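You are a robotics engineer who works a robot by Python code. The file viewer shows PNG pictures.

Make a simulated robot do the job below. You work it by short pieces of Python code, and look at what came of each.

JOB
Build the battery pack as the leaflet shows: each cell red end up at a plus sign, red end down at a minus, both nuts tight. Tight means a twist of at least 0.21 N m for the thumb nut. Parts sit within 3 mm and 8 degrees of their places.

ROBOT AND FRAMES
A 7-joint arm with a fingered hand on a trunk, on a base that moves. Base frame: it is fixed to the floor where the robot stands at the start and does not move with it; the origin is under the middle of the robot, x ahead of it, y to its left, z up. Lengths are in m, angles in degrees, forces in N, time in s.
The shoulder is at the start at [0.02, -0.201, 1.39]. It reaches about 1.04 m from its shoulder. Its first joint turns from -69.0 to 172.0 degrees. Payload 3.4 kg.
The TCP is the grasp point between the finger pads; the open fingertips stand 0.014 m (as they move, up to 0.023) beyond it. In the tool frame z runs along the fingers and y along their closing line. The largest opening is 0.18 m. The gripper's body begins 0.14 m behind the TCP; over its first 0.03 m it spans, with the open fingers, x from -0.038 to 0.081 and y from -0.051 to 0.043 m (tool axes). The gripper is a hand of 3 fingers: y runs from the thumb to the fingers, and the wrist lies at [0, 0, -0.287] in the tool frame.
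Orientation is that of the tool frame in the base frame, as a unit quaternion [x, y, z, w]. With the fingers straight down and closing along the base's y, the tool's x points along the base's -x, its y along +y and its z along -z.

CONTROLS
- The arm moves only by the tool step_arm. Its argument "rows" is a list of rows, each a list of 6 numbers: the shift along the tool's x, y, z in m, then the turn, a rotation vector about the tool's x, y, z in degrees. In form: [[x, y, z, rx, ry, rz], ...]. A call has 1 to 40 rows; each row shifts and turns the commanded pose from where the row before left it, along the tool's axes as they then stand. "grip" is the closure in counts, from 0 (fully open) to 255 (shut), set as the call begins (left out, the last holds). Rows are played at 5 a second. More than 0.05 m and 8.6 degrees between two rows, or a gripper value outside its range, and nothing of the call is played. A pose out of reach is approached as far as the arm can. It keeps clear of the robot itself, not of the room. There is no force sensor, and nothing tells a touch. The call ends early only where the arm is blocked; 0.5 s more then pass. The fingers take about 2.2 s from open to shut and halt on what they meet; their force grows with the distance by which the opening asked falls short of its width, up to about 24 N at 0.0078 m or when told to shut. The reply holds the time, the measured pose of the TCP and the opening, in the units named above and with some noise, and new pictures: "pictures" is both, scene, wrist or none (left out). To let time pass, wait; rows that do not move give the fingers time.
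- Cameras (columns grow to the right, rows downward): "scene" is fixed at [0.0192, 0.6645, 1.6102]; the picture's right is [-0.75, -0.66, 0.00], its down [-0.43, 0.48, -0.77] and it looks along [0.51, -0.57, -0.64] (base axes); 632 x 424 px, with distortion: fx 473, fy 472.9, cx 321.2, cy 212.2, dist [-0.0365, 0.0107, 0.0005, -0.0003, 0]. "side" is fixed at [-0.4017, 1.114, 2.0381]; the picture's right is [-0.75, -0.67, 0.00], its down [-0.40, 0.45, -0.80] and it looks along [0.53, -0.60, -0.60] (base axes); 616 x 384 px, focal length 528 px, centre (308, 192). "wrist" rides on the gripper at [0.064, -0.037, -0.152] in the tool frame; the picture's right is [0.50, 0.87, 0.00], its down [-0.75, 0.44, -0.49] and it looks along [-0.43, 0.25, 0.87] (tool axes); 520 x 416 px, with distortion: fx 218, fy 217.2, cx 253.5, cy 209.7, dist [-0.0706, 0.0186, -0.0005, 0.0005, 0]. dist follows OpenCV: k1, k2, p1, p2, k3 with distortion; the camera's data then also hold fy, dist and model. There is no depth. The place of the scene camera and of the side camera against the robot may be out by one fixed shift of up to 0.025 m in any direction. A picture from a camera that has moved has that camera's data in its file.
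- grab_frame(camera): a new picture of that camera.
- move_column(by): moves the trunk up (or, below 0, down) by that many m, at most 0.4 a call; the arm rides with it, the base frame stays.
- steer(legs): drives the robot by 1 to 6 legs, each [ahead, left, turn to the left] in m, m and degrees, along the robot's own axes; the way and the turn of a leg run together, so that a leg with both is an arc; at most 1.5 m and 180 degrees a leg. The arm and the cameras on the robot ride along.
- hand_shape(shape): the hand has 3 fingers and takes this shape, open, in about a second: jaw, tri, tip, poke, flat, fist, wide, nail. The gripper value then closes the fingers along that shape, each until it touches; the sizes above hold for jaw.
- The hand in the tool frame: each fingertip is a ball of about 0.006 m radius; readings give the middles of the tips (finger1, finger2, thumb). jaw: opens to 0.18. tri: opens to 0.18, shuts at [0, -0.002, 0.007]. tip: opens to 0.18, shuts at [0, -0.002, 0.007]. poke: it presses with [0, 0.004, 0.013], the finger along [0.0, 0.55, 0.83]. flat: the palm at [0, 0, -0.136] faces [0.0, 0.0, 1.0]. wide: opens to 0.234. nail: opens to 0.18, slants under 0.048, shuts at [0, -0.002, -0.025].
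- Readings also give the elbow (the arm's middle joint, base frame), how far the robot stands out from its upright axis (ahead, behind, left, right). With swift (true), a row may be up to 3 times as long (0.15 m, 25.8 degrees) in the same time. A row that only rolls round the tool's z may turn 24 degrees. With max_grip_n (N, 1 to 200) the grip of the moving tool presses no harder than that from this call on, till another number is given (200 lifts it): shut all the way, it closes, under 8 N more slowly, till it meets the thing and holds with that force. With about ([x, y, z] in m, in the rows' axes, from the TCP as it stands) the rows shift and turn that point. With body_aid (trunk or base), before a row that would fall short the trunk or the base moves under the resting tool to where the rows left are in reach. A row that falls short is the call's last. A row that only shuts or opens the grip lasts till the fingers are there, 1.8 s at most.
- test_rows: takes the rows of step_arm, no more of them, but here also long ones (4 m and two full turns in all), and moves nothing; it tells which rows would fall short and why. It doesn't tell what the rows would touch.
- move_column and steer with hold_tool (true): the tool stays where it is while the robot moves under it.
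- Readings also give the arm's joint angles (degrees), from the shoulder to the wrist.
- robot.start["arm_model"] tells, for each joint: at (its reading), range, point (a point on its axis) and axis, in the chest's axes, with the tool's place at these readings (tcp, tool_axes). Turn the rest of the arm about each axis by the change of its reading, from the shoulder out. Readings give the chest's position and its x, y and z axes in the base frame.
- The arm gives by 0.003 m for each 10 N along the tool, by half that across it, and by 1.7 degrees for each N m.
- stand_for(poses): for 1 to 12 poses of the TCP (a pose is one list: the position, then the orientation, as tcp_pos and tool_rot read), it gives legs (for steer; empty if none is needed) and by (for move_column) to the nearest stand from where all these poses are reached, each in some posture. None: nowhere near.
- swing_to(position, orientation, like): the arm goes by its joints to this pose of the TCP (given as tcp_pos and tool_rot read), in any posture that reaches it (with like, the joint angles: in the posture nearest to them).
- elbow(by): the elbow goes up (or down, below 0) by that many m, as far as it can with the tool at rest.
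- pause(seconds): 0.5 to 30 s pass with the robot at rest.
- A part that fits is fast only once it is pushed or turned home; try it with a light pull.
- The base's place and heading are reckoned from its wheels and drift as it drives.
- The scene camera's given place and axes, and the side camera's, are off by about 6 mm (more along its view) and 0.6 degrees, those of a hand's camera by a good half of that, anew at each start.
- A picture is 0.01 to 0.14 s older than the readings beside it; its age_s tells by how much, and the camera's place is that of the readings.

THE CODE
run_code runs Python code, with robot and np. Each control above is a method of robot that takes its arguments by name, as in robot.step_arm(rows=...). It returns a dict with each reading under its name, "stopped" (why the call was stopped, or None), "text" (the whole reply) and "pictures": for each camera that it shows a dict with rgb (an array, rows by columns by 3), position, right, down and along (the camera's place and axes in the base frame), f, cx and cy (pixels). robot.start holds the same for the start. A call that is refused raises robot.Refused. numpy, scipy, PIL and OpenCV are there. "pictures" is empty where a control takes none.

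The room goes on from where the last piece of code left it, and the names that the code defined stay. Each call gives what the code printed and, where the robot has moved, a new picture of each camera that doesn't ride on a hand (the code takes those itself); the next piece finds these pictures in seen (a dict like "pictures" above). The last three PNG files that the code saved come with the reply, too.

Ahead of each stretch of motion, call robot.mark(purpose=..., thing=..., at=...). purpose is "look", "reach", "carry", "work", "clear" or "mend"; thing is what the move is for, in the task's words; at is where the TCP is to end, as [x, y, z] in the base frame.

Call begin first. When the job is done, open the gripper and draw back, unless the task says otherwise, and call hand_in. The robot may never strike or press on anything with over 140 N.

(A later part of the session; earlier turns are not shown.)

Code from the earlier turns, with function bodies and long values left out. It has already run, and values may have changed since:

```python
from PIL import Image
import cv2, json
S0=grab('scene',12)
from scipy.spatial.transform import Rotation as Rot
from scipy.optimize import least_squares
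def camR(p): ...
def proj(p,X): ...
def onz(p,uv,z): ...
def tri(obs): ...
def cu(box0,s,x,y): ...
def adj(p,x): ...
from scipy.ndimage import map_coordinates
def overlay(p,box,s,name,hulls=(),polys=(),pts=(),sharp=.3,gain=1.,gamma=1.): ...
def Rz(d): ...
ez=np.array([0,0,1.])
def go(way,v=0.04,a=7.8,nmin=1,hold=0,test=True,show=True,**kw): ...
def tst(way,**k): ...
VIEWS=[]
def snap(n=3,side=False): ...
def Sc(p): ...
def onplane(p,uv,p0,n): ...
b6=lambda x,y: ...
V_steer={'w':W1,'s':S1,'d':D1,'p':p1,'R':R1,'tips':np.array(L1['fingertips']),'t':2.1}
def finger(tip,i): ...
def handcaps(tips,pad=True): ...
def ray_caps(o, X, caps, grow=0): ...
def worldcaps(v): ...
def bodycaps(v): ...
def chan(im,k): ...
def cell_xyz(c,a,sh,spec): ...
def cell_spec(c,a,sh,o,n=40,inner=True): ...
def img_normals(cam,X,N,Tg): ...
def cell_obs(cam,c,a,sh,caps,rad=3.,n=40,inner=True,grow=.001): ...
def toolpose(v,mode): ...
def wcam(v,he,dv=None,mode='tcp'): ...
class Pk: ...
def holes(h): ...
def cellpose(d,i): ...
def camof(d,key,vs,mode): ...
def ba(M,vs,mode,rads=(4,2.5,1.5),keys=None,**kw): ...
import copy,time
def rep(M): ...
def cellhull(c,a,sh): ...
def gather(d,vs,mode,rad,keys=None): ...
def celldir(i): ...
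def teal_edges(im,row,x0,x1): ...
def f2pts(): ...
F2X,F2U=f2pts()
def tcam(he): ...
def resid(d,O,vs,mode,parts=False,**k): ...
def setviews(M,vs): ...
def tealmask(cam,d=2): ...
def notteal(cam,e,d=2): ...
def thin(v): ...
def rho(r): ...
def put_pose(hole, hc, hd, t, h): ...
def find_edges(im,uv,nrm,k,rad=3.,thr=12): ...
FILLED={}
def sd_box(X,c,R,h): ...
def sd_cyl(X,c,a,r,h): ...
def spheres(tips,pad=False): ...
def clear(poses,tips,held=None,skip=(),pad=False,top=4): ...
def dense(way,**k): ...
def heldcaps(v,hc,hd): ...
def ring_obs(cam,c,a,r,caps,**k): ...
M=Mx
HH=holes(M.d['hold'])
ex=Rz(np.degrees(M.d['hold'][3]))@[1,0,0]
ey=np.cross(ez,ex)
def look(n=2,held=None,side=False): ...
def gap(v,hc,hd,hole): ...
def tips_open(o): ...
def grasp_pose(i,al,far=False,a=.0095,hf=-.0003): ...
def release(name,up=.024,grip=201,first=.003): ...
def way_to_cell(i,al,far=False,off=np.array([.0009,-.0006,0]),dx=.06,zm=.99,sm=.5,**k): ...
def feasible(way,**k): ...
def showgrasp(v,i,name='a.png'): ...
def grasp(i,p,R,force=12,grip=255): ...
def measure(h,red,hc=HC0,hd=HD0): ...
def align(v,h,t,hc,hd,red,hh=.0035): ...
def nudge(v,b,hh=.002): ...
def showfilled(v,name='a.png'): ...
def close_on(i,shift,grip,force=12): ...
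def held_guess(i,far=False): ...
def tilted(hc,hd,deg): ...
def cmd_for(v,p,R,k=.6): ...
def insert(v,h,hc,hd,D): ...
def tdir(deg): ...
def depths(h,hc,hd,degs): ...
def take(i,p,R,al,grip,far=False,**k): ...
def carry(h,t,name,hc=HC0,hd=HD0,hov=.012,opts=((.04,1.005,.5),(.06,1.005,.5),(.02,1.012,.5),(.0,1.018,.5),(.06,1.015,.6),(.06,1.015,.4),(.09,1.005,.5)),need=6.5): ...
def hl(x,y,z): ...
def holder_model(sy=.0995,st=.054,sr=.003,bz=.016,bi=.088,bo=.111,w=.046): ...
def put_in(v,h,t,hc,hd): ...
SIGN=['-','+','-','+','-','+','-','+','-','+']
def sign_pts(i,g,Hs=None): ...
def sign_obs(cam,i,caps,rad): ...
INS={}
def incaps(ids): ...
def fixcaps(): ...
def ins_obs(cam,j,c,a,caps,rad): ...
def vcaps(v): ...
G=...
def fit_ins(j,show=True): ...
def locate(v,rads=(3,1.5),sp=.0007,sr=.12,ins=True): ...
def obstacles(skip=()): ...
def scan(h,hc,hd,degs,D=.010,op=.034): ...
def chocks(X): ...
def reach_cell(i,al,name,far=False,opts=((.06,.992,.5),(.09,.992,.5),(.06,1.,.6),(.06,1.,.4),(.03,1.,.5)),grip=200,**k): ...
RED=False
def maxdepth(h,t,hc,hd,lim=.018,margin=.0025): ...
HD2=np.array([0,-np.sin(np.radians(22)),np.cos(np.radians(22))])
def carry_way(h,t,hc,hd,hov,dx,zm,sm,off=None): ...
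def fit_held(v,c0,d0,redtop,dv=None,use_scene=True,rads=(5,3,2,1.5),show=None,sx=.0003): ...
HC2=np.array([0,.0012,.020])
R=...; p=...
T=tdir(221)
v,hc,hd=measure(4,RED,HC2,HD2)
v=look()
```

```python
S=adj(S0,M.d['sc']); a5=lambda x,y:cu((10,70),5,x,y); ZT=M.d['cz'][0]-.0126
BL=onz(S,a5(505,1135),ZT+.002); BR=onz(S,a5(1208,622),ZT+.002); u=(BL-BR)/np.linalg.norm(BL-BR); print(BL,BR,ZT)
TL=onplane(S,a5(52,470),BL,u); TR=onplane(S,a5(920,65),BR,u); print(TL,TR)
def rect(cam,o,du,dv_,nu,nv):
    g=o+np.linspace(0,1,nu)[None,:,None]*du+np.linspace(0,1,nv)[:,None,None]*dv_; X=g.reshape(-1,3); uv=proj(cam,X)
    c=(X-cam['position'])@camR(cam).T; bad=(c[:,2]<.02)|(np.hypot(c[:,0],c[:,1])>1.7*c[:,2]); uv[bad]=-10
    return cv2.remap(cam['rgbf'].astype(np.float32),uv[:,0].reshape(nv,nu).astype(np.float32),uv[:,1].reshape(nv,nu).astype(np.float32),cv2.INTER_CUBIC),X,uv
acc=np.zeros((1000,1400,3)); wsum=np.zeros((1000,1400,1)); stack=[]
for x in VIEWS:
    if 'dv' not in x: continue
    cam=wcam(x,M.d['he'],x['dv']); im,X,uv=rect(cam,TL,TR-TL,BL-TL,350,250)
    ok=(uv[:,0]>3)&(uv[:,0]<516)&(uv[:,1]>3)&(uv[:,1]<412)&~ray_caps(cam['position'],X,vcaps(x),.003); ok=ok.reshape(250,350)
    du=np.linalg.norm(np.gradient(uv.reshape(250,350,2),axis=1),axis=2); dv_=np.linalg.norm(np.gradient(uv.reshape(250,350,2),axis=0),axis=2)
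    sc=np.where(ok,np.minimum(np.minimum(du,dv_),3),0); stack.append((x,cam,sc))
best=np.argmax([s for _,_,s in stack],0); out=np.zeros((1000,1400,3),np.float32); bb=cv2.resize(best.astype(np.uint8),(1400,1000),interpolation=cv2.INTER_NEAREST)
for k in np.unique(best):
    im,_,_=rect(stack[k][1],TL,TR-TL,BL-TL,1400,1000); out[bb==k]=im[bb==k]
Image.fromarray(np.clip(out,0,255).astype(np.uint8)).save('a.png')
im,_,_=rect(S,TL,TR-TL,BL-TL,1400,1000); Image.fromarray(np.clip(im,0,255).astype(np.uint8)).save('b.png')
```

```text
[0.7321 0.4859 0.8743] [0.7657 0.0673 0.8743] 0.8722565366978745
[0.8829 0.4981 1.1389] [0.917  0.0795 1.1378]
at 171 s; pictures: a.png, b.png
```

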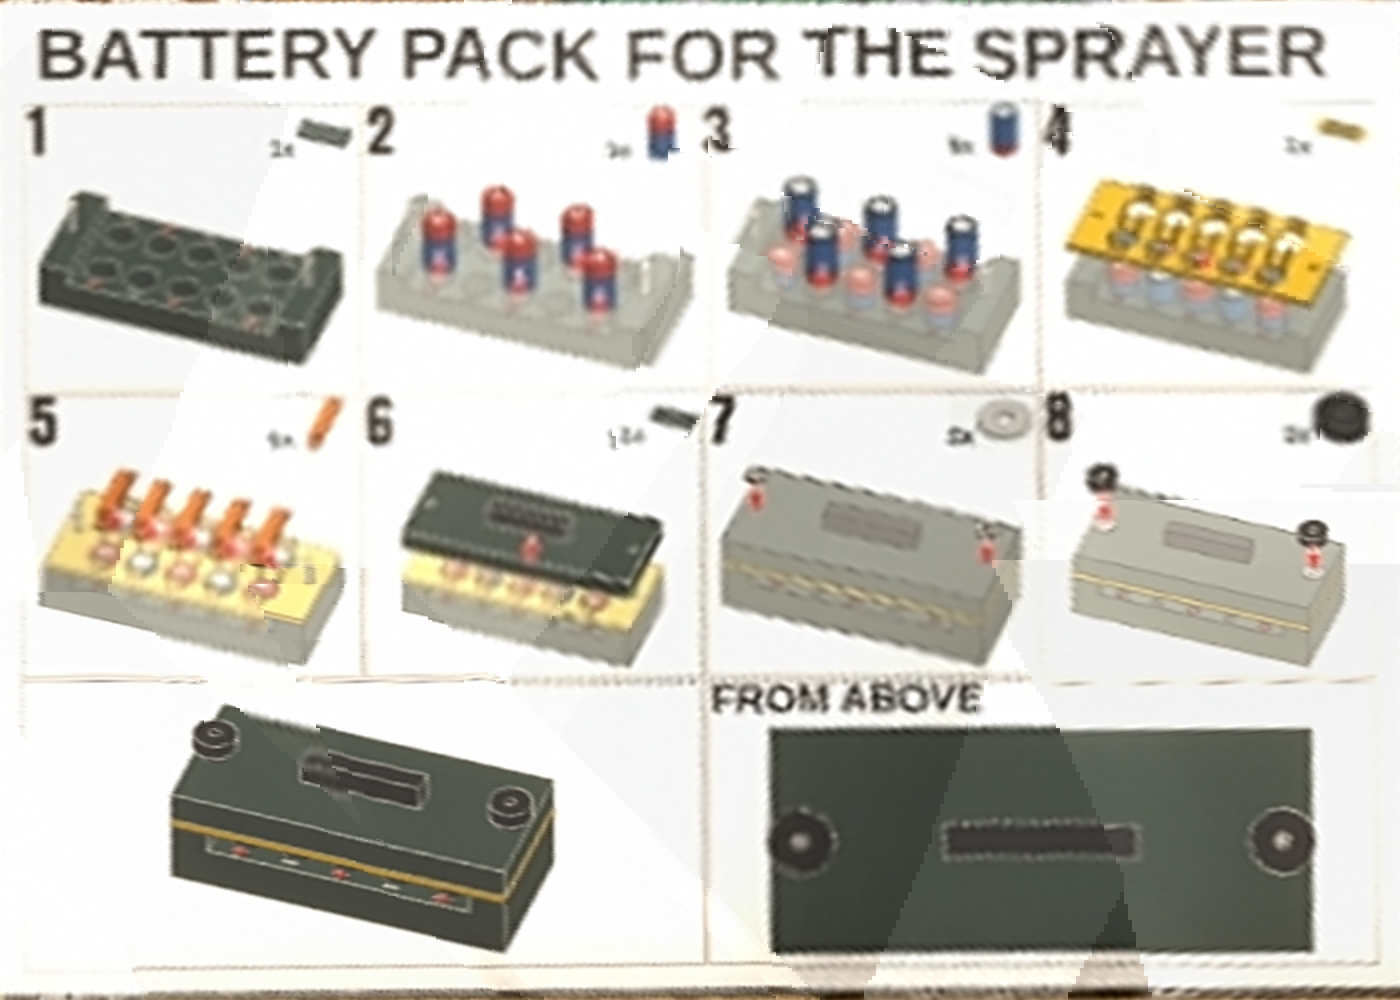

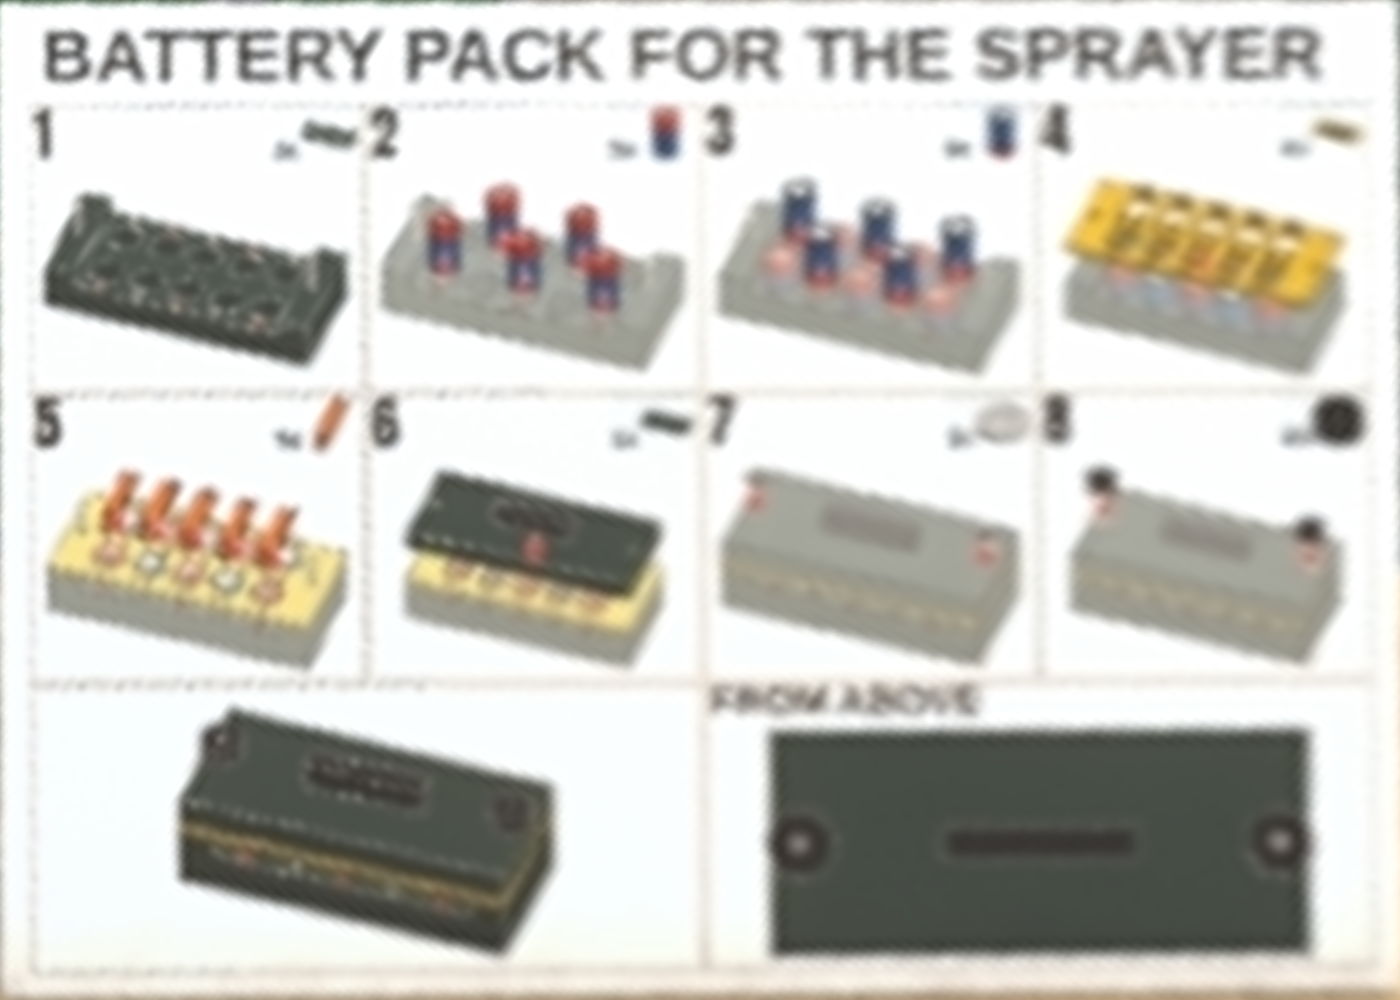

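```python
def gn(fun_views,glob,nv,dv,prior_g,sdv=(.0006,.11),iters=3):
    # fun_views(g,k,dvk) -> residuals of view k
    g=glob.copy(); ng=len(g); wd=np.r_[np.ones(3)/sdv[0],np.ones(3)/np.radians(sdv[1])]
    for it in range(iters):
        Hh=np.zeros((ng,ng)); bb=np.zeros(ng); loc=[]; cost=0
        for k in range(nv):
            f,idx=fun_views[k]; r=f(g,dv[k]); w=1/np.sqrt(1+r*r/2); cost+=np.log1p(r*r/2).sum(); Jg=np.zeros((len(r),ng))
            for i in idx: gg=g.copy(); gg[i]+=1e-6; Jg[:,i]=(f(gg,dv[k])-r)/1e-6
            Jl=np.array([(f(g,dv[k]+np.eye(6)[i]*1e-6)-r)/1e-6 for i in range(6)]).T
            Jg*=w[:,None]; Jl*=w[:,None]; r=r*w
            A=Jl.T@Jl+np.diag(wd**2); B=Jl.T@Jg; c=Jl.T@r+wd**2*dv[k]; Ai=np.linalg.inv(A)
            Hh+=Jg.T@Jg-B.T@Ai@B; bb+=Jg.T@r-B.T@Ai@c; loc.append((Ai,B,c))
        r=prior_g(g); J=np.array([(prior_g(g+np.eye(ng)[i]*1e-6)-r)/1e-6 for i in range(ng)]).T
        Hh+=J.T@J; bb+=J.T@r; st=-np.linalg.solve(Hh,bb); g+=st
        for k,(Ai,B,c) in enumerate(loc): dv[k]=dv[k]-Ai@(c+B@st)
        print('cost %.0f'%cost,'dv rms',np.round(dv.std(0)*1e3,2))
    return g,dv,np.sqrt(np.diag(np.linalg.inv(Hh)))
VV=[V_steer]+VIEWS[:3]+VIEWS[4:]
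for k in range(5): VV[k]['dv']=M.d['dv'][k].copy(); VV[k].setdefault('extra',[])
VV=[x for x in VV if 'dv' in x]; print(len(VV))
GM=Pk(he=M.d['he'],sc=M.d['sc'],cells=M.d['cells'],cz=M.d['cz'],sh=M.d['sh'],hold=M.d['hold'],bias=M.d['bias'],G=G,ins=np.array([INS[j][0] for j in range(10)]))
KEYS=list(GM.d); IDX={}; i0=0
for k in KEYS: IDX[k]=np.arange(i0,i0+GM.d[k].size).reshape(GM.d[k].shape); i0+=GM.d[k].size
def sign_pts2(i,d):
    global ex,ey
    e0,e1=ex,ey; ex=Rz(np.degrees(d['hold'][3]))@[1,0,0]; ey=np.cross(ez,ex)
    X=sign_pts(i,d['G']+np.r_[(M.d['hold'][5]-d['hold'][5])/2,0,0,0,0],holes(d['hold']))[0]; ex,ey=e0,e1; return X
def build(x,rad=1.6):
    d=dict(M.d); d['dv']=x['dv'][None]; O=gather(d,[x],'tcp',rad,keys=[0]); cam=wcam(x,d['he'],x['dv']); fl=x.get('filled',{}); SG=[];IN=[]
    if x['p'][1]>.1:
        for i in range(10):
            o=sign_obs(cam,i,vcaps(x)+incaps(fl)+fixcaps(),rad)
            if o: SG.append((i,o))
            if i in fl:
                o=ins_obs(cam,i,*INS[i],vcaps(x)+incaps([k for k in fl if k!=i])+fixcaps(),rad)
                if o: IN.append((i,o))
    def f(g,dv):
        d=GM.put(KEYS,g); d['dv']=dv[None]; r=resid(d,O,[x],'tcp',parts=True) if O else []; cam=wcam(x,d['he'],dv)
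        r=r+[((proj(cam,sign_pts2(i,d)[m])-e)*n).sum(1)/.35 for i,(m,e,n) in SG]
        r=r+[(((proj(cam,cell_xyz(d['ins'][i],ez*(1 if SIGN[i]=='+' else -1),d['sh'],sp))-e)*n).sum(1)+d['bias'][1]*(sp[0]<3))/.45 for i,(sp,e,n) in IN]
        return np.concatenate(r)
    cs=[o[2] for o in O if o[1]=='cell']
    idx=np.concatenate([IDX['he'],IDX['sh'],IDX['bias'][[1,3]]]+([IDX['cz'],IDX['cells'][cs].ravel()] if cs else [])+([IDX['hold'],IDX['G']] if SG or any(o[1]=='hole' for o in O) else [])+[IDX['ins'][i] for i,_ in IN])
    return f,idx
def build_scene():
    d=dict(M.d); O=gather(d,[],'tcp',1.6,keys=['s'])
    return (lambda g,dv:np.concatenate(resid(GM.put(KEYS,g),O,[],'tcp',parts=True))),np.concatenate([IDX[k].ravel() for k in ('sc','cells','cz','sh','hold','bias')])
g0=GM.vec(KEYS)
def prior_g(g):
    d=GM.put(KEYS,g); H=holes(d['hold'])
    return np.concatenate([(g-g0)/np.where(np.isin(np.arange(len(g)),IDX['bias']),.3,.01),(d['ins'][:,:2]-H[:,:2]).ravel()/.0006,(proj(tcam(d['he']),F2X)[:,0]-F2U)/.15,d['he'][6:]/.003])
t=time.time(); FV=[build(x) for x in VV]+[build_scene()]; dvs=np.array([x['dv'] for x in VV]+[np.zeros(6)])
g,dvs,sd=gn(FV,g0,len(FV),dvs,prior_g,iters=2); print(time.time()-t)
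D_=GM.put(KEYS,g); SD=GM.put(KEYS,sd)
for k in ('he','sc','cz','sh','hold','bias','G'): print(k,np.round(D_[k]*1e3,2).tolist(),'+-',np.round(SD[k]*1e3,2).tolist())
print(np.round((D_['ins']-holes(D_['hold']))*1e3,1))
```

```text
64
cost 4453 dv rms [0.48 0.54 0.6  1.03 1.09 0.98]
cost 3492 dv rms [0.48 0.54 0.61 1.04 1.13 1.  ]
38.784401178359985
he [-0.26, 1.33, 0.12, -1.42, -0.54, 7.45, 1.9] +- [0.12, 0.1, 0.22, 0.34, 0.33, 0.43, 0.58]
sc [-9.15, 7.85, 9.51, 0.18, 5.56, -10.18] +- [1.92, 0.77, 2.04, 1.41, 1.98, 0.95]
cz [885.01] +- [0.16]
sh [12.67, 23.92, 13.51, 0.82, 8.78, 5.37, 1.47] +- [0.01, 0.02, 0.02, 0.03, 0.01, 0.01, 0.03]
hold [489.25, 229.9, 902.08, 93.05, 33.99, 43.96, 13.6] +- [0.11, 0.1, 0.17, 0.46, 0.02, 0.04, 0.03]
bias [-550.76, -57.66, -292.45, -192.53] +- [27.65, 12.06, 27.09, 25.28]
G [41.42, 5.14, 1.46, 5.19, 1.59] +- [0.03, 0.02, 0.02, 0.02, 0.02]
[[-0.1  0.6  0.8]
 [-0.3 -0.1 -0.3]
 [-0.7  0.5  0.8]
 [-0.2  0.8 -0.3]
 [ 0.  -0.5  1.5]
 [-0.7  0.1 -0.3]
 [ 0.3  0.6  0.8]
 [-0.4  0.  -0.3]
 [ 0.3 -0.   0.7]
 [-0.7  0.4 -0.3]]
at 171 s; pictures: none, as the robot has not moved
```

```python
for k in ('he','sc','cells','cz','sh','hold','bias'): M.d[k]=D_[k].copy()
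G=D_['G'].copy()
for j in range(10): INS[j]=(D_['ins'][j].copy(),ez*(1 if SIGN[j]=='+' else -1))
for x,dv in zip(VV,dvs): x['dv']=dv.copy(); x['pt']=x['p']+dv[:3]; x['Rt']=Rot.from_rotvec(dv[3:]).as_matrix()@x['R']
HH=holes(M.d['hold']); ex=Rz(np.degrees(M.d['hold'][3]))@[1,0,0]; ey=np.cross(ez,ex); ZT=M.d['cz'][0]-.0126; S=adj(S0,M.d['sc'])
def vc(x): return wcam(x,M.d['he'],x['dv'])
pv=[x for x in VV if x['p'][1]<.05]; print([(k,x['t'],np.round(x['p'],2).tolist()) for k,x in enumerate(pv)])
def around(cam,c,half,s,name,**k):
    u=np.round(proj(cam,c)).astype(int); H,W=cam['rgb'].shape[:2]; box=(max(u[0]-half,0),max(u[1]-half,0),min(u[0]+half,W),min(u[1]+half,H)); overlay(cam,box,s,name,**k); print(name,box); return box
PC=np.array([.689,-.13,.888])
around(vc(pv[0]),PC,55,10,'a.png'); around(vc(pv[1]),PC,70,8,'b.png'); around(vc(pv[6]),PC,130,4,'c.png')
```

```text
[(0, 2.1, [0.42, -0.31, 1.18]), (1, 5.0, [0.47, -0.2, 1.07]), (2, 9.5, [0.43, -0.14, 0.95]), (3, 11.4, [0.47, -0.13, 0.9]), (4, 15.1, [0.47, -0.14, 0.92]), (5, 30.2, [0.47, -0.24, 0.92]), (6, 49.8, [0.55, -0.13, 0.91]), (7, 50.9, [0.56, -0.13, 0.9]), (8, 53.3, [0.56, -0.12, 0.92]), (9, 68.2, [0.54, -0.02, 0.92]), (10, 69.5, [0.55, -0.02, 0.9]), (11, 84.0, [0.49, -0.02, 0.91]), (12, 85.3, [0.48, -0.02, 0.9]), (13, 99.4, [0.45, -0.08, 0.92]), (14, 100.7, [0.46, -0.08, 0.9]), (15, 113.4, [0.54, -0.07, 0.92]), (16, 114.7, [0.55, -0.07, 0.89]), (17, 127.1, [0.55, -0.18, 0.92]), (18, 128.3, [0.56, -0.18, 0.9]), (19, 143.7, [0.47, -0.19, 0.92]), (20, 144.7, [0.47, -0.19, 0.9]), (21, 159.5, [0.55, -0.24, 0.92]), (22, 160.9, [0.56, -0.24, 0.9])]
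a.png (np.int64(192), np.int64(202), np.int64(302), np.int64(312))
b.png (np.int64(125), np.int64(92), np.int64(265), np.int64(232))
c.png (np.int64(62), 0, np.int64(322), np.int64(233))
at 171 s; pictures: a.png, b.png, c.png
```

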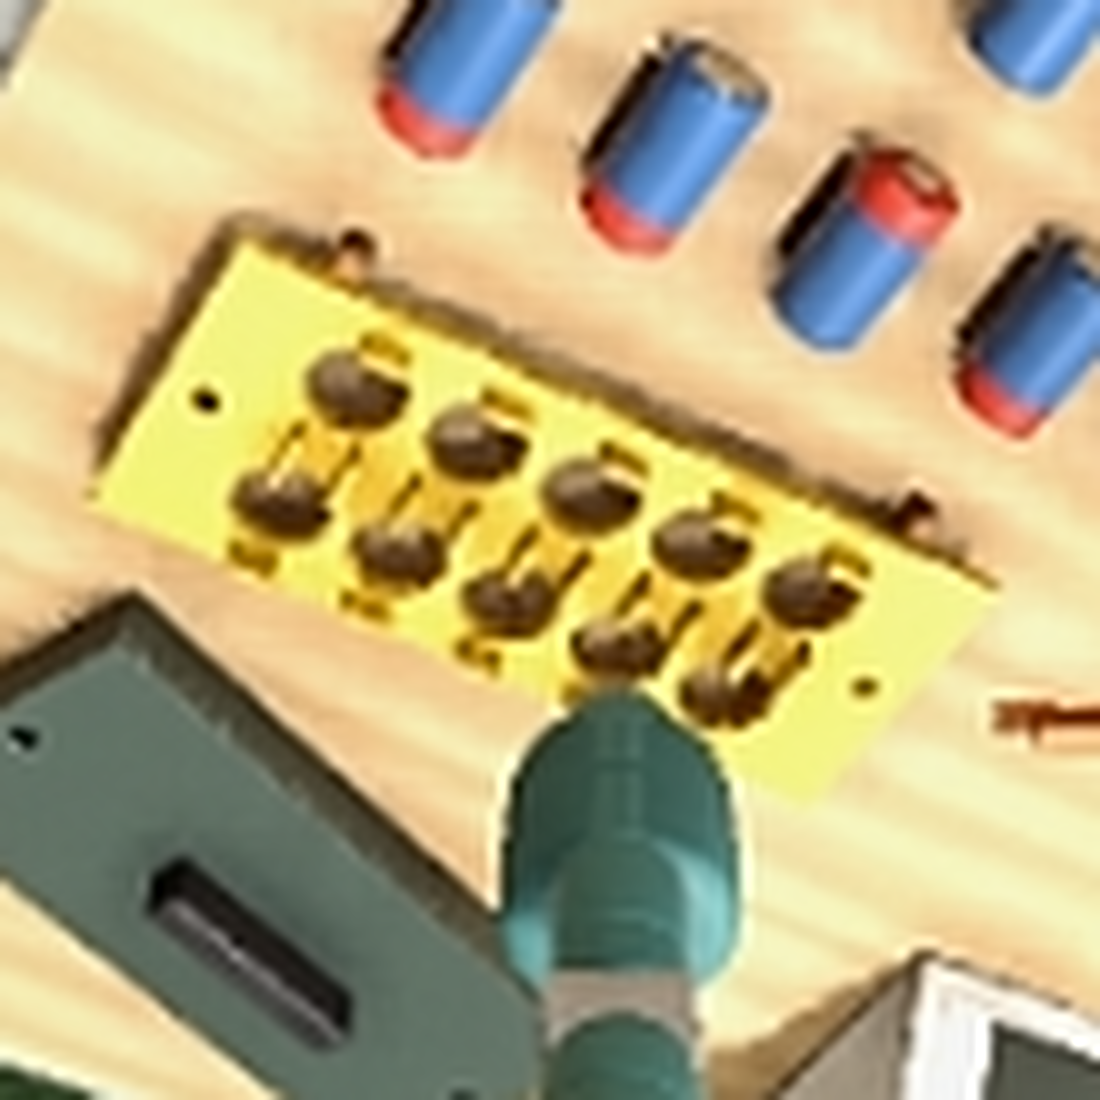

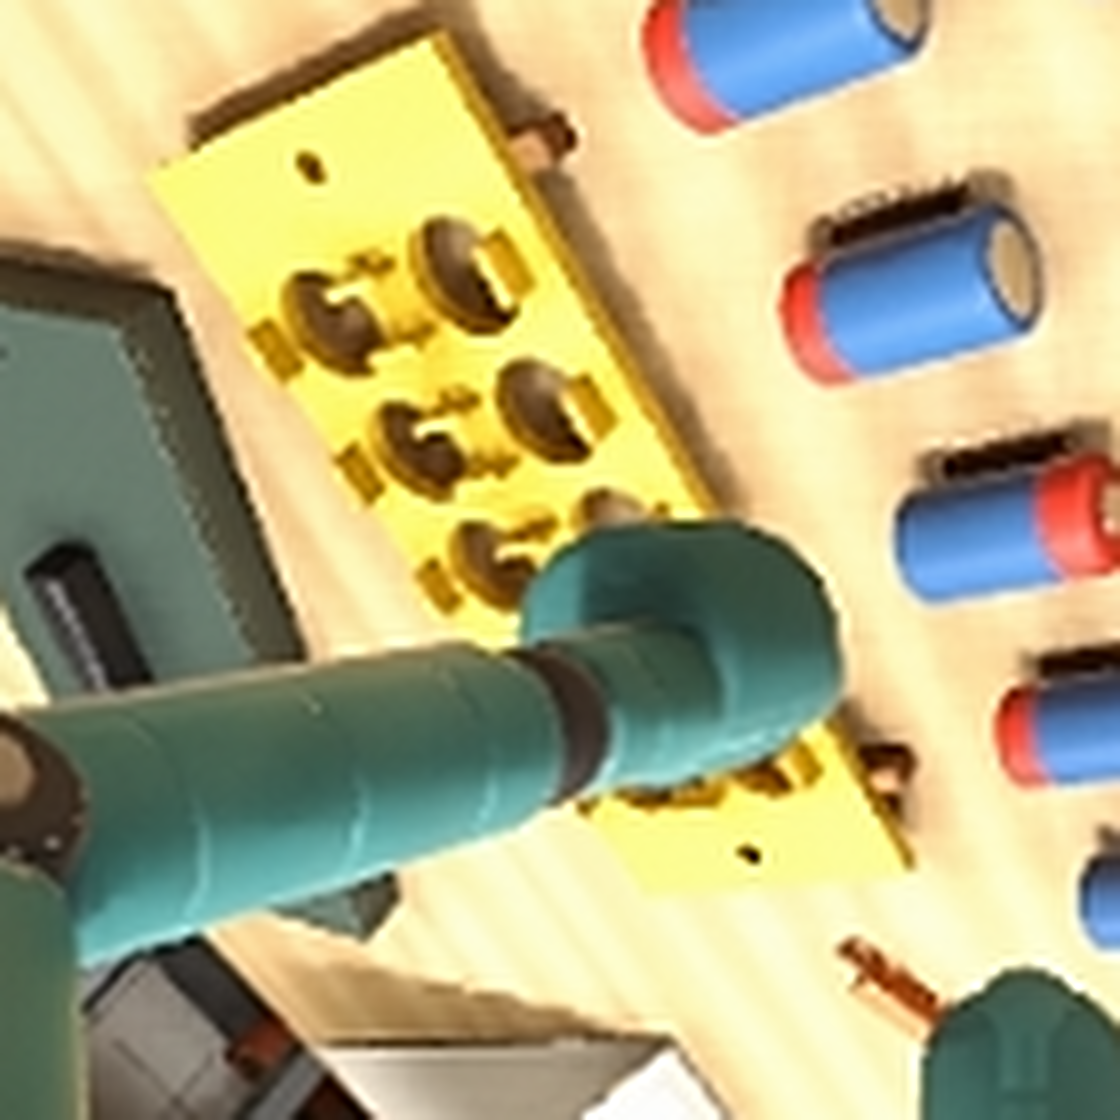

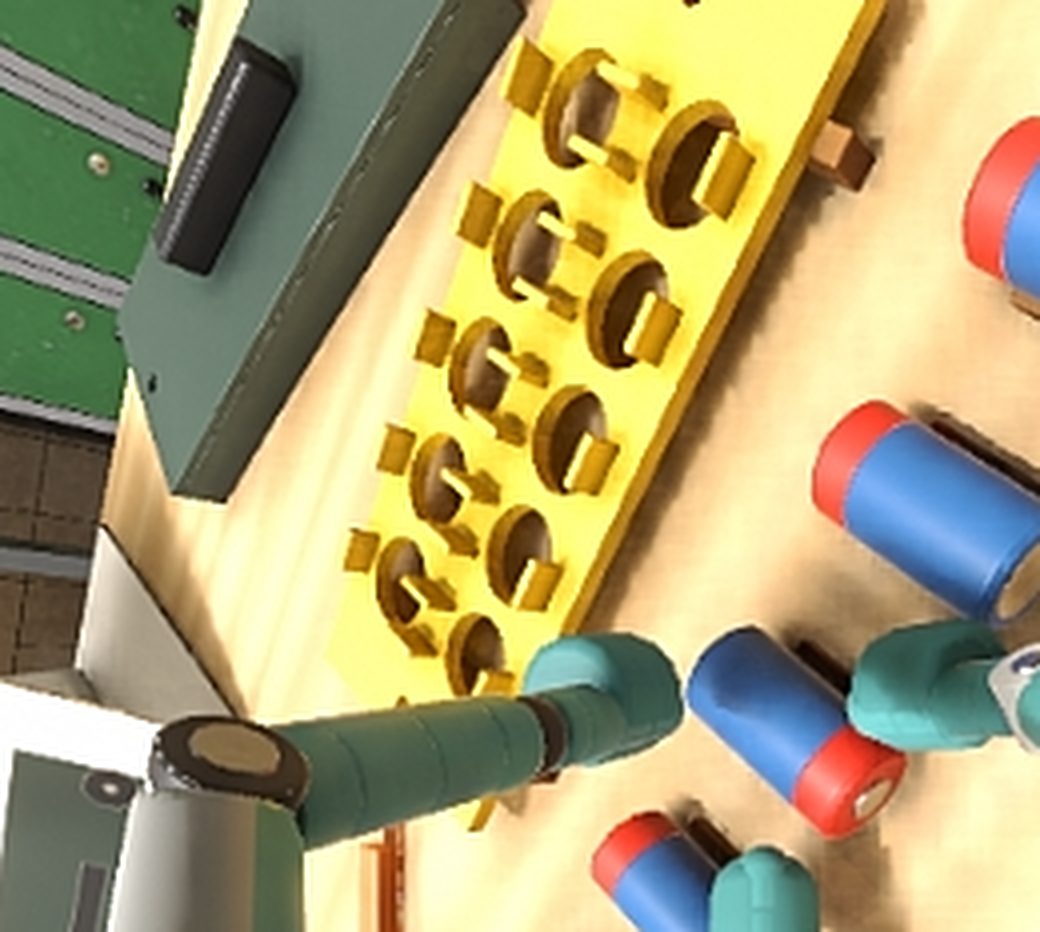

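```python
def find_any(im,uv,nrm,rad=2.,thr=12,pol=None):
    s=np.arange(-rad-1.5,rad+1.501,.25); P=uv[:,None]+s[None,:,None]*nrm[:,None]
    pr=np.stack([map_coordinates(im[...,c],[P[...,1],P[...,0]],order=1,mode='nearest') for c in range(3)],-1)
    g=np.linalg.norm(pr[:,4:]-pr[:,:-4],axis=2)/1.7; sg=s[2:-2]; ok=np.abs(sg)<=rad
    j=np.argmax(np.where(ok,g*(1-.4*(sg/rad)**2),-1e9),1); gm=g[np.arange(len(g)),j]
    w=np.clip(g-.4*gm[:,None],0,None)*(np.abs(sg[None]-sg[j][:,None])<=1.1); off=(w*sg).sum(1)/(w.sum(1)+1e-9)
    H,Wd=im.shape[:2]; good=(gm>thr)&(np.abs(sg[j])<rad-.01)&(uv[:,0]>5)&(uv[:,0]<Wd-6)&(uv[:,1]>5)&(uv[:,1]<H-6)
    return uv+off[:,None]*nrm,good,gm
def e_line(A,B,N,n,ch='any',tag=0):
    A=np.array(A,float);B=np.array(B,float); t=(np.arange(n)+.5)/n
    return (A+np.outer(t,B-A),np.tile((B-A)/np.linalg.norm(B-A),(n,1)),np.tile(np.array(N,float),(n,1)),[ch]*n,[tag]*n)
def e_ring(c,r,n,ch='dark',tag=0):
    th=np.linspace(0,2*np.pi,n,endpoint=False); U=np.c_[np.cos(th),np.sin(th),0*th]
    return (np.array(c)+r*U,np.cross(ez,U),U,[ch]*n,[tag]*n)
def e_cat(L): return tuple(np.concatenate([np.array(l[k]) for l in L]) for k in range(5))
def box_hidden(o,X,boxes,eps=.0006):
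    hid=np.zeros(len(X),bool); D=X-o; D=np.where(np.abs(D)<1e-9,1e-9,D); Ln=np.linalg.norm(D,axis=1)
    for c,h in boxes:
        t1=(np.array(c)-h-o)/D; t2=(np.array(c)+h-o)/D; tn=np.minimum(t1,t2).max(1); tf=np.maximum(t1,t2).min(1)
        hid|=(tn<tf)&(np.minimum(tf,1)-tn>eps/Ln)&(tn>0)
    return hid
def model_obs(cam,p,R,ed,boxes,caps,rad,teal=True,thr=12,grow=.002):
    Xl,Tl,Nl,ch,tag=ed; X=p+Xl@R.T; o=cam['position']; c=(X-o)@camR(cam).T
    ok=(c[:,2]>.03)&(np.hypot(c[:,0],c[:,1])<1.5*c[:,2])
    if not ok.any(): return ok,np.zeros((0,2)),np.zeros((0,2))
    X=np.where(ok[:,None],X,X[ok][0]); ok&=~box_hidden(R.T@(o-p),Xl,boxes)&~ray_caps(o,X,caps,grow)
    uv,nr=img_normals(cam,X,Nl@R.T,Tl@R.T); e=uv.copy(); nr=np.nan_to_num(nr)
    for k in set(ch):
        m=ch==k; e[m],g,_=find_any(cam['rgbf'],uv[m],nr[m],rad,thr) if k=='any' else find_edges(cam['rgbf'],uv[m],nr[m],k,rad,thr); ok[m]&=g
    if teal: ok&=notteal(cam,e,3 if cam['f']<300 else 1)
    return ok,e[ok],nr[ok]
def fit_model(views,fn,p0,R0_,sh0,ssh,spose=(.01,.01,.01,.002,.002,.1),rads=(4,2.5,1.5),sb=.25,show=True,**k):
    # views: (cam,caps); fn(shape) -> edges, boxes ; tag 1.. carry an edge bias per camera kind
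    x=np.r_[np.zeros(6),sh0,np.zeros(4)]; ns=len(sh0); un=lambda x:(p0+x[:3],Rot.from_rotvec(x[3:6]).as_matrix()@R0_)
    for rad in rads:
        ed,bx=fn(x[6:6+ns]); OB=[(cam,)+model_obs(cam,*un(x),ed,bx,caps,rad if cam['f']<300 else min(rad,2.5),**k) for cam,caps in views]; OB=[o for o in OB if o[1].sum()>3]
        def rs(x):
            ed=fn(x[6:6+ns])[0]; p,R=un(x); X=p+ed[0]@R.T; b=x[6+ns:]
            r=[rho((((proj(cam,X[m])-e)*n).sum(1)+(ed[4][m]==1)*b[0 if cam['f']<300 else 2]+(ed[4][m]==2)*b[1 if cam['f']<300 else 3])/.35) for cam,m,e,n in OB]
            return np.concatenate(r+[x[:6]/spose,(x[6:6+ns]-sh0)/ssh,b/sb])
        o=least_squares(rs,x,x_scale='jac',max_nfev=12); x=o.x
    sd=np.sqrt(np.diag(np.linalg.inv(o.jac.T@o.jac))); p,R=un(x)
    if show: print('n',[int(q[1].sum()) for q in OB],'cost %.0f'%o.cost,'p',np.round(p,4),'yaw %.2f'%np.degrees(np.arctan2(R[1,0],R[0,0])),'tilt',np.round(np.degrees(R[:2,2]),2),'sd',np.round(sd[:6]*1e3,2),'b',np.round(x[6+ns:],2))
    if show and np.max(ssh)>2e-5: print('shape',np.round(x[6:6+ns]*1e3,2),'+-',np.round(sd[6:6+ns]*1e3,2))
    fit_model.OB=OB
    return p,R,x[6:6+ns]
def boxlines(c,h):
    P=[]
    for a in range(3):
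        for s in (1,-1):
            b,d=(a+1)%3,(a+2)%3; q=[]
            for u,w in ((1,1),(1,-1),(-1,-1),(-1,1)):
                t=np.zeros(3); t[a]=s;t[b]=u;t[d]=w; q.append(np.array(c)+t*h)
            P.append(np.array(q))
    return P
def show_model(cam,p,R,fn,sh,half,s,name,c=None,wire=True,extra=None,**k):
    ed,bx=fn(sh); u=np.round(proj(cam,p if c is None else c)).astype(int); H,W=cam['rgb'].shape[:2]; box=(int(max(u[0]-half,0)),int(max(u[1]-half,0)),int(min(u[0]+half,W)),int(min(u[1]+half,H)))
    im=overlay(cam,box,s,name,**(extra or {}),**k); vis=~box_hidden(R.T@(cam['position']-p),ed[0],bx)
    for q in proj(cam,p+ed[0][vis]@R.T):
        if np.abs(q).max()<2000: cv2.circle(im,tuple(int(t) for t in np.round(((q-box[:2]+.5)*s-.5)*16)),24,(255,0,255),-1,cv2.LINE_AA,4)
    Image.fromarray(im).save(name); return im
PSH=np.array([.048,.112,.004,.0138,.0032,.1, .0375,.003,.007,.010,.0085,.0025,.005,.010]) 
def plate(s,tabs=False):
    W_,L_,t,rh,rs_,sy,tx,tt,tw,th,qy,qt,ql,qh=s; Ls=[]; bx=[(np.array([0,0,-t/2]),np.array([W_,L_,t/2])-.0002)]
    for a in (1,-1):
        for z in (0,-t): Ls+=[e_line([a*W_,-L_,z],[a*W_,L_,z],[a,0,0],40),e_line([-W_,a*L_,z],[W_,a*L_,z],[0,a,0],18)]
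        Ls.append(e_ring([0,a*sy,0],rs_,12,tag=2))
        for i in range(5):
            y=(2-i)*.034; Ls.append(e_ring([a*.022,y,0],rh,28,tag=1))
            bx+=[(np.array([a*(tx+tt/2),y,th/2]),np.array([tt/2,tw,th/2])+(.0007 if not tabs else -.0002)),(np.array([0,y+a*(qy+qt/2),qh/2]),np.array([ql,qt/2,qh/2])+(.0007 if not tabs else -.0002))]
            if tabs:
                for (c,h) in ((np.array([a*(tx+tt/2),y,th/2]),np.array([tt/2,tw,th/2])),(np.array([0,y+a*(qy+qt/2),qh/2]),np.array([ql,qt/2,qh/2]))):
                    for u in (1,-1):
                        Ls+=[e_line(c+h*[u,-1,1],c+h*[u,1,1],[u,0,0],5 if h[1]>.003 else 1),e_line(c+h*[-1,u,1],c+h*[1,u,1],[0,u,0],5 if h[0]>.003 else 1)]
                        for w in (1,-1): Ls.append(e_line(c+h*[u,w,-1],c+h*[u,w,1],[u,w,0],3))
    return e_cat(Ls),bx
def cellcaps(x): return [(cellpose(M.d,j)[0]-ex*.013,cellpose(M.d,j)[0]+ex*.013,.0145) for j in x['cells']]
PVW=[(vc(x),vcaps(x)+cellcaps(x)) for x in [pv[k] for k in (0,1,2,5,6,7,8,15,17,19,21)]]
hs=[tri([(vc(pv[0]),cu((192,202),10,*a)),(vc(pv[1]),cu((125,92),8,*b))]) for a,b in (((206,401),(310,167)),((865,687),(750,853)))]; print(hs)
pP=(hs[0][0]+hs[1][0])/2; dd=hs[1][0]-hs[0][0]; RP=Rz(np.degrees(np.arctan2(-dd[0],dd[1])))
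pP[2]=ZT+.014
pP,RP,sh=fit_model(PVW,plate,pP,RP,PSH,np.r_[np.full(6,.002),np.full(8,1e-5)],spose=(.01,.01,.01,.001,.001,.1),rads=(4,3,2,1.5)); PSH=sh; print(pP[2]-ZT)
show_model(vc(pv[6]),pP,RP,lambda s:plate(s,True),PSH,100,6,'a.png'); show_model(vc(pv[1]),pP,RP,lambda s:plate(s,True),PSH,70,8,'b.png')
```

```text
[(array([ 0.6956, -0.2335,  0.8926]), [array([-0., -0.]), array([0., 0.])]), (array([ 0.6765, -0.0366,  0.8927]), [array([-0.1, -0. ]), array([0.1, 0.1])])]
n [359, 231, 297, 198, 277, 270, 287, 279, 229, 220, 245] cost 743 p [ 0.6889 -0.133   0.8899] yaw 5.36 tilt [-0.06 -0.11] sd [0.06 0.02 0.03 0.36 0.55 0.52] b [-0.27  0.27  0.    0.  ]
shape [ 47.68 112.51   5.69  14.05   2.79  99.83  37.5    3.     7.    10.     8.5    2.5    5.    10.  ] +- [0.05 0.05 0.04 0.04 0.2  0.09 0.01 0.01 0.01 0.01 0.01 0.01 0.01 0.01]
0.017488142888924196
at 171 s; pictures: a.png, b.png
```

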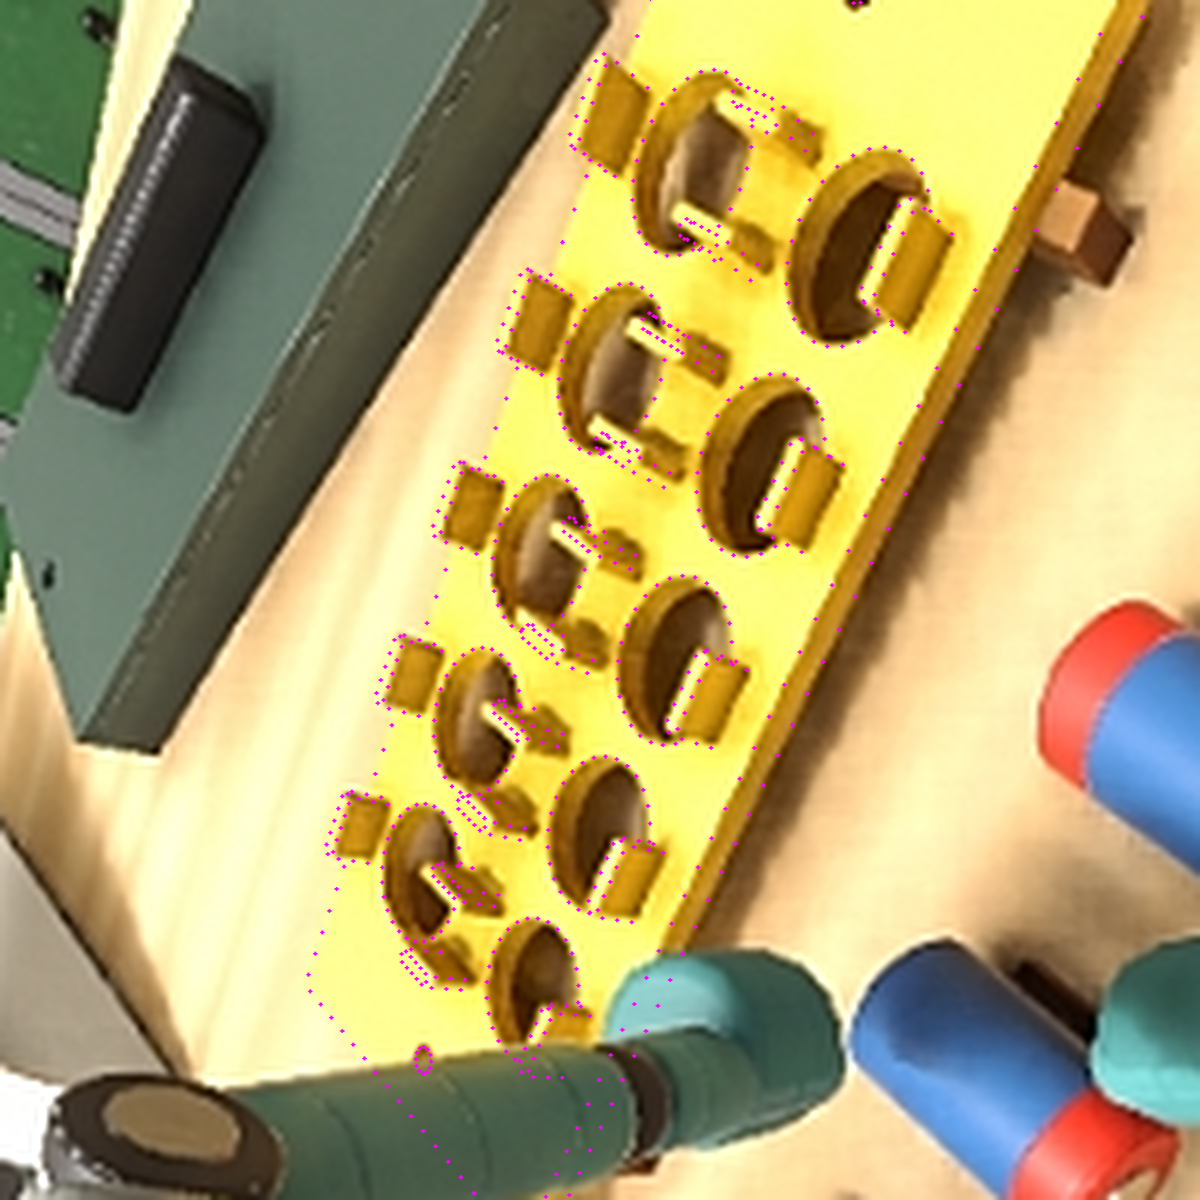

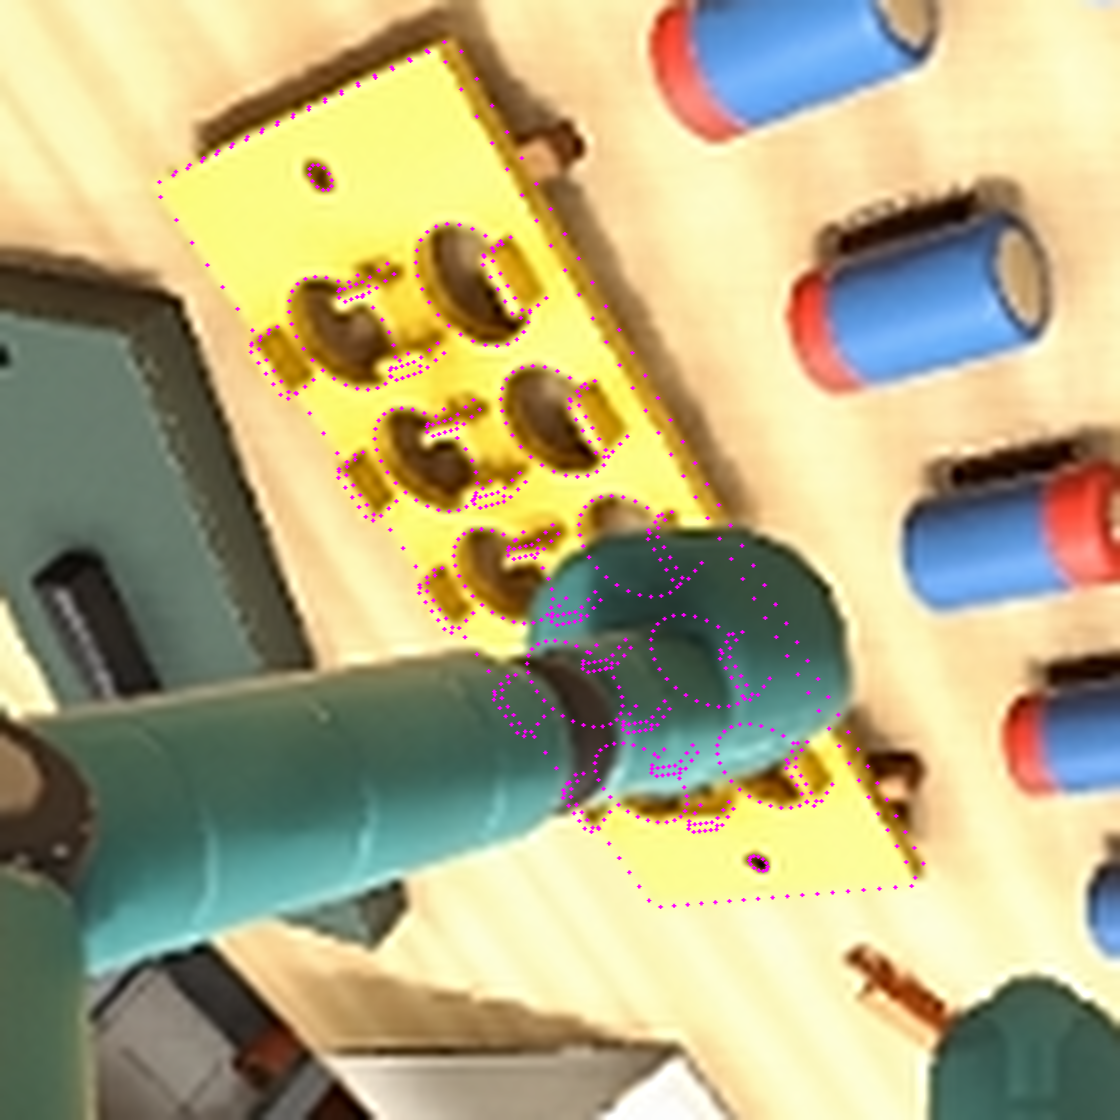

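```python
PSH[6:]=[.0378,.0025,.0065,.010,.0072,.002,.008,.010]
pP,RP,sh=fit_model([PVW[k] for k in (1,4,5,6,7,8)],lambda s:plate(s,True),pP,RP,PSH,np.r_[np.full(6,.0002),np.full(8,.002)],spose=(.001,.001,.001,.001,.001,.003),rads=(3,2,1.5,1.2)); PSH=sh
rails=[]
for y0 in (.08,-.08):
    pass
def pl(x,y,z): return pP+RP@[x,y,z]
show_model(vc(pv[6]),pP,RP,lambda s:plate(s,True),PSH,100,6,'a.png',extra=dict(polys=sum([[pP+b@RP.T for b in boxlines([0,y,-.0115],np.array([.058,.004,.006]))] for y in (.078,-.078)],[])))
show_model(vc(pv[17]),pP,RP,lambda s:plate(s,False),PSH,150,4,'b.png',extra=dict(polys=sum([[pP+b@RP.T for b in boxlines([0,y,-.0115],np.array([.058,.004,.006]))] for y in (.078,-.078)],[])))
# studs: side edges in the close pictures
def stud_obs(cam,x,caps,rad=1.5):
    o=cam['position']; d=o-np.r_[x[:2],o[2]]; d/=np.linalg.norm(d); n=np.cross(ez,d); zs=np.linspace(.019,.046,14); out=[]
    Nn=np.repeat([n,-n],len(zs),0); Z=np.tile(zs,2); X=np.c_[np.tile(x[:2],(len(Z),1)),HH[0][2]+Z]+Nn*x[2]
    c=(X-o)@camR(cam).T
    if (c[:,2]<.05).any() or (np.hypot(c[:,0],c[:,1])>1.3*c[:,2]).any(): return None
    uv,nr=img_normals(cam,X,Nn,np.tile(ez,(len(Z),1))); e,g,_=find_any(cam['rgbf'],uv,nr,rad,10); g&=~ray_caps(o,X,caps,.003)&notteal(cam,e,3)
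    g=np.tile(g[:len(zs)]&g[len(zs):],2)
    return (Z[g],Nn[g],e[g],nr[g]) if g.sum()>7 else None
STUD={}
for s in (1,-1):
    x=np.r_[hl(0,s*.1,0)[:2],.0025,0,0]
    for rad in (2,1.3):
        OB=[(vc(w),stud_obs(vc(w),x,vcaps(w)+incaps(w.get('filled',{})),rad)) for w in VV if w['p'][1]>.1]; OB=[o for o in OB if o[1]]
        o=least_squares(lambda x:rho(np.concatenate([((proj(cam,np.c_[x[:2]+np.outer(Z-.033,x[3:5]),HH[0][2]+Z]+Nn*x[2])-e)*nr).sum(1) for cam,(Z,Nn,e,nr) in OB])/.35),x,x_scale='jac'); x=o.x
    STUD[s]=np.r_[x[:2],HH[0][2]]; dl=STUD[s]-M.d['hold'][:3]; print(s,len(OB),len(o.fun),o.cost,'local',np.round([dl@ex*1e3,dl@ey*1e3],2),'r',x[2],'lean',x[3:])
w=VV[5]; around(vc(w),STUD[1]+ez*.035,25,20,'c.png',sharp=0)
```

```text
n [482, 709, 689, 734, 703, 540] cost 1412 p [ 0.689  -0.133   0.8899] yaw 5.25 tilt [ 0.13 -0.04] sd [0.04 0.01 0.03 0.31 0.56 0.36] b [-0.1   0.19  0.    0.  ]
shape [ 47.84 112.66   5.69  13.88   2.94  99.94  37.69   0.01   6.99  10.15   6.7    2.62   7.4   10.  ] +- [0.05 0.07 0.05 0.05 0.16 0.11 0.05 0.06 0.02 0.03 0.02 0.03 0.06 0.04]
1 29 770 189.8338039483144 local [  0.06 100.03] r 0.0027064289769663753 lean [0.0028 0.0053]
-1 20 406 172.72219725614397 local [ -0.03 -99.96] r 0.002742892103795353 lean [ 0.0146 -0.0099]
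c.png (np.int64(283), np.int64(90), np.int64(333), np.int64(140))
at 171 s; pictures: a.png, b.png, c.png
```

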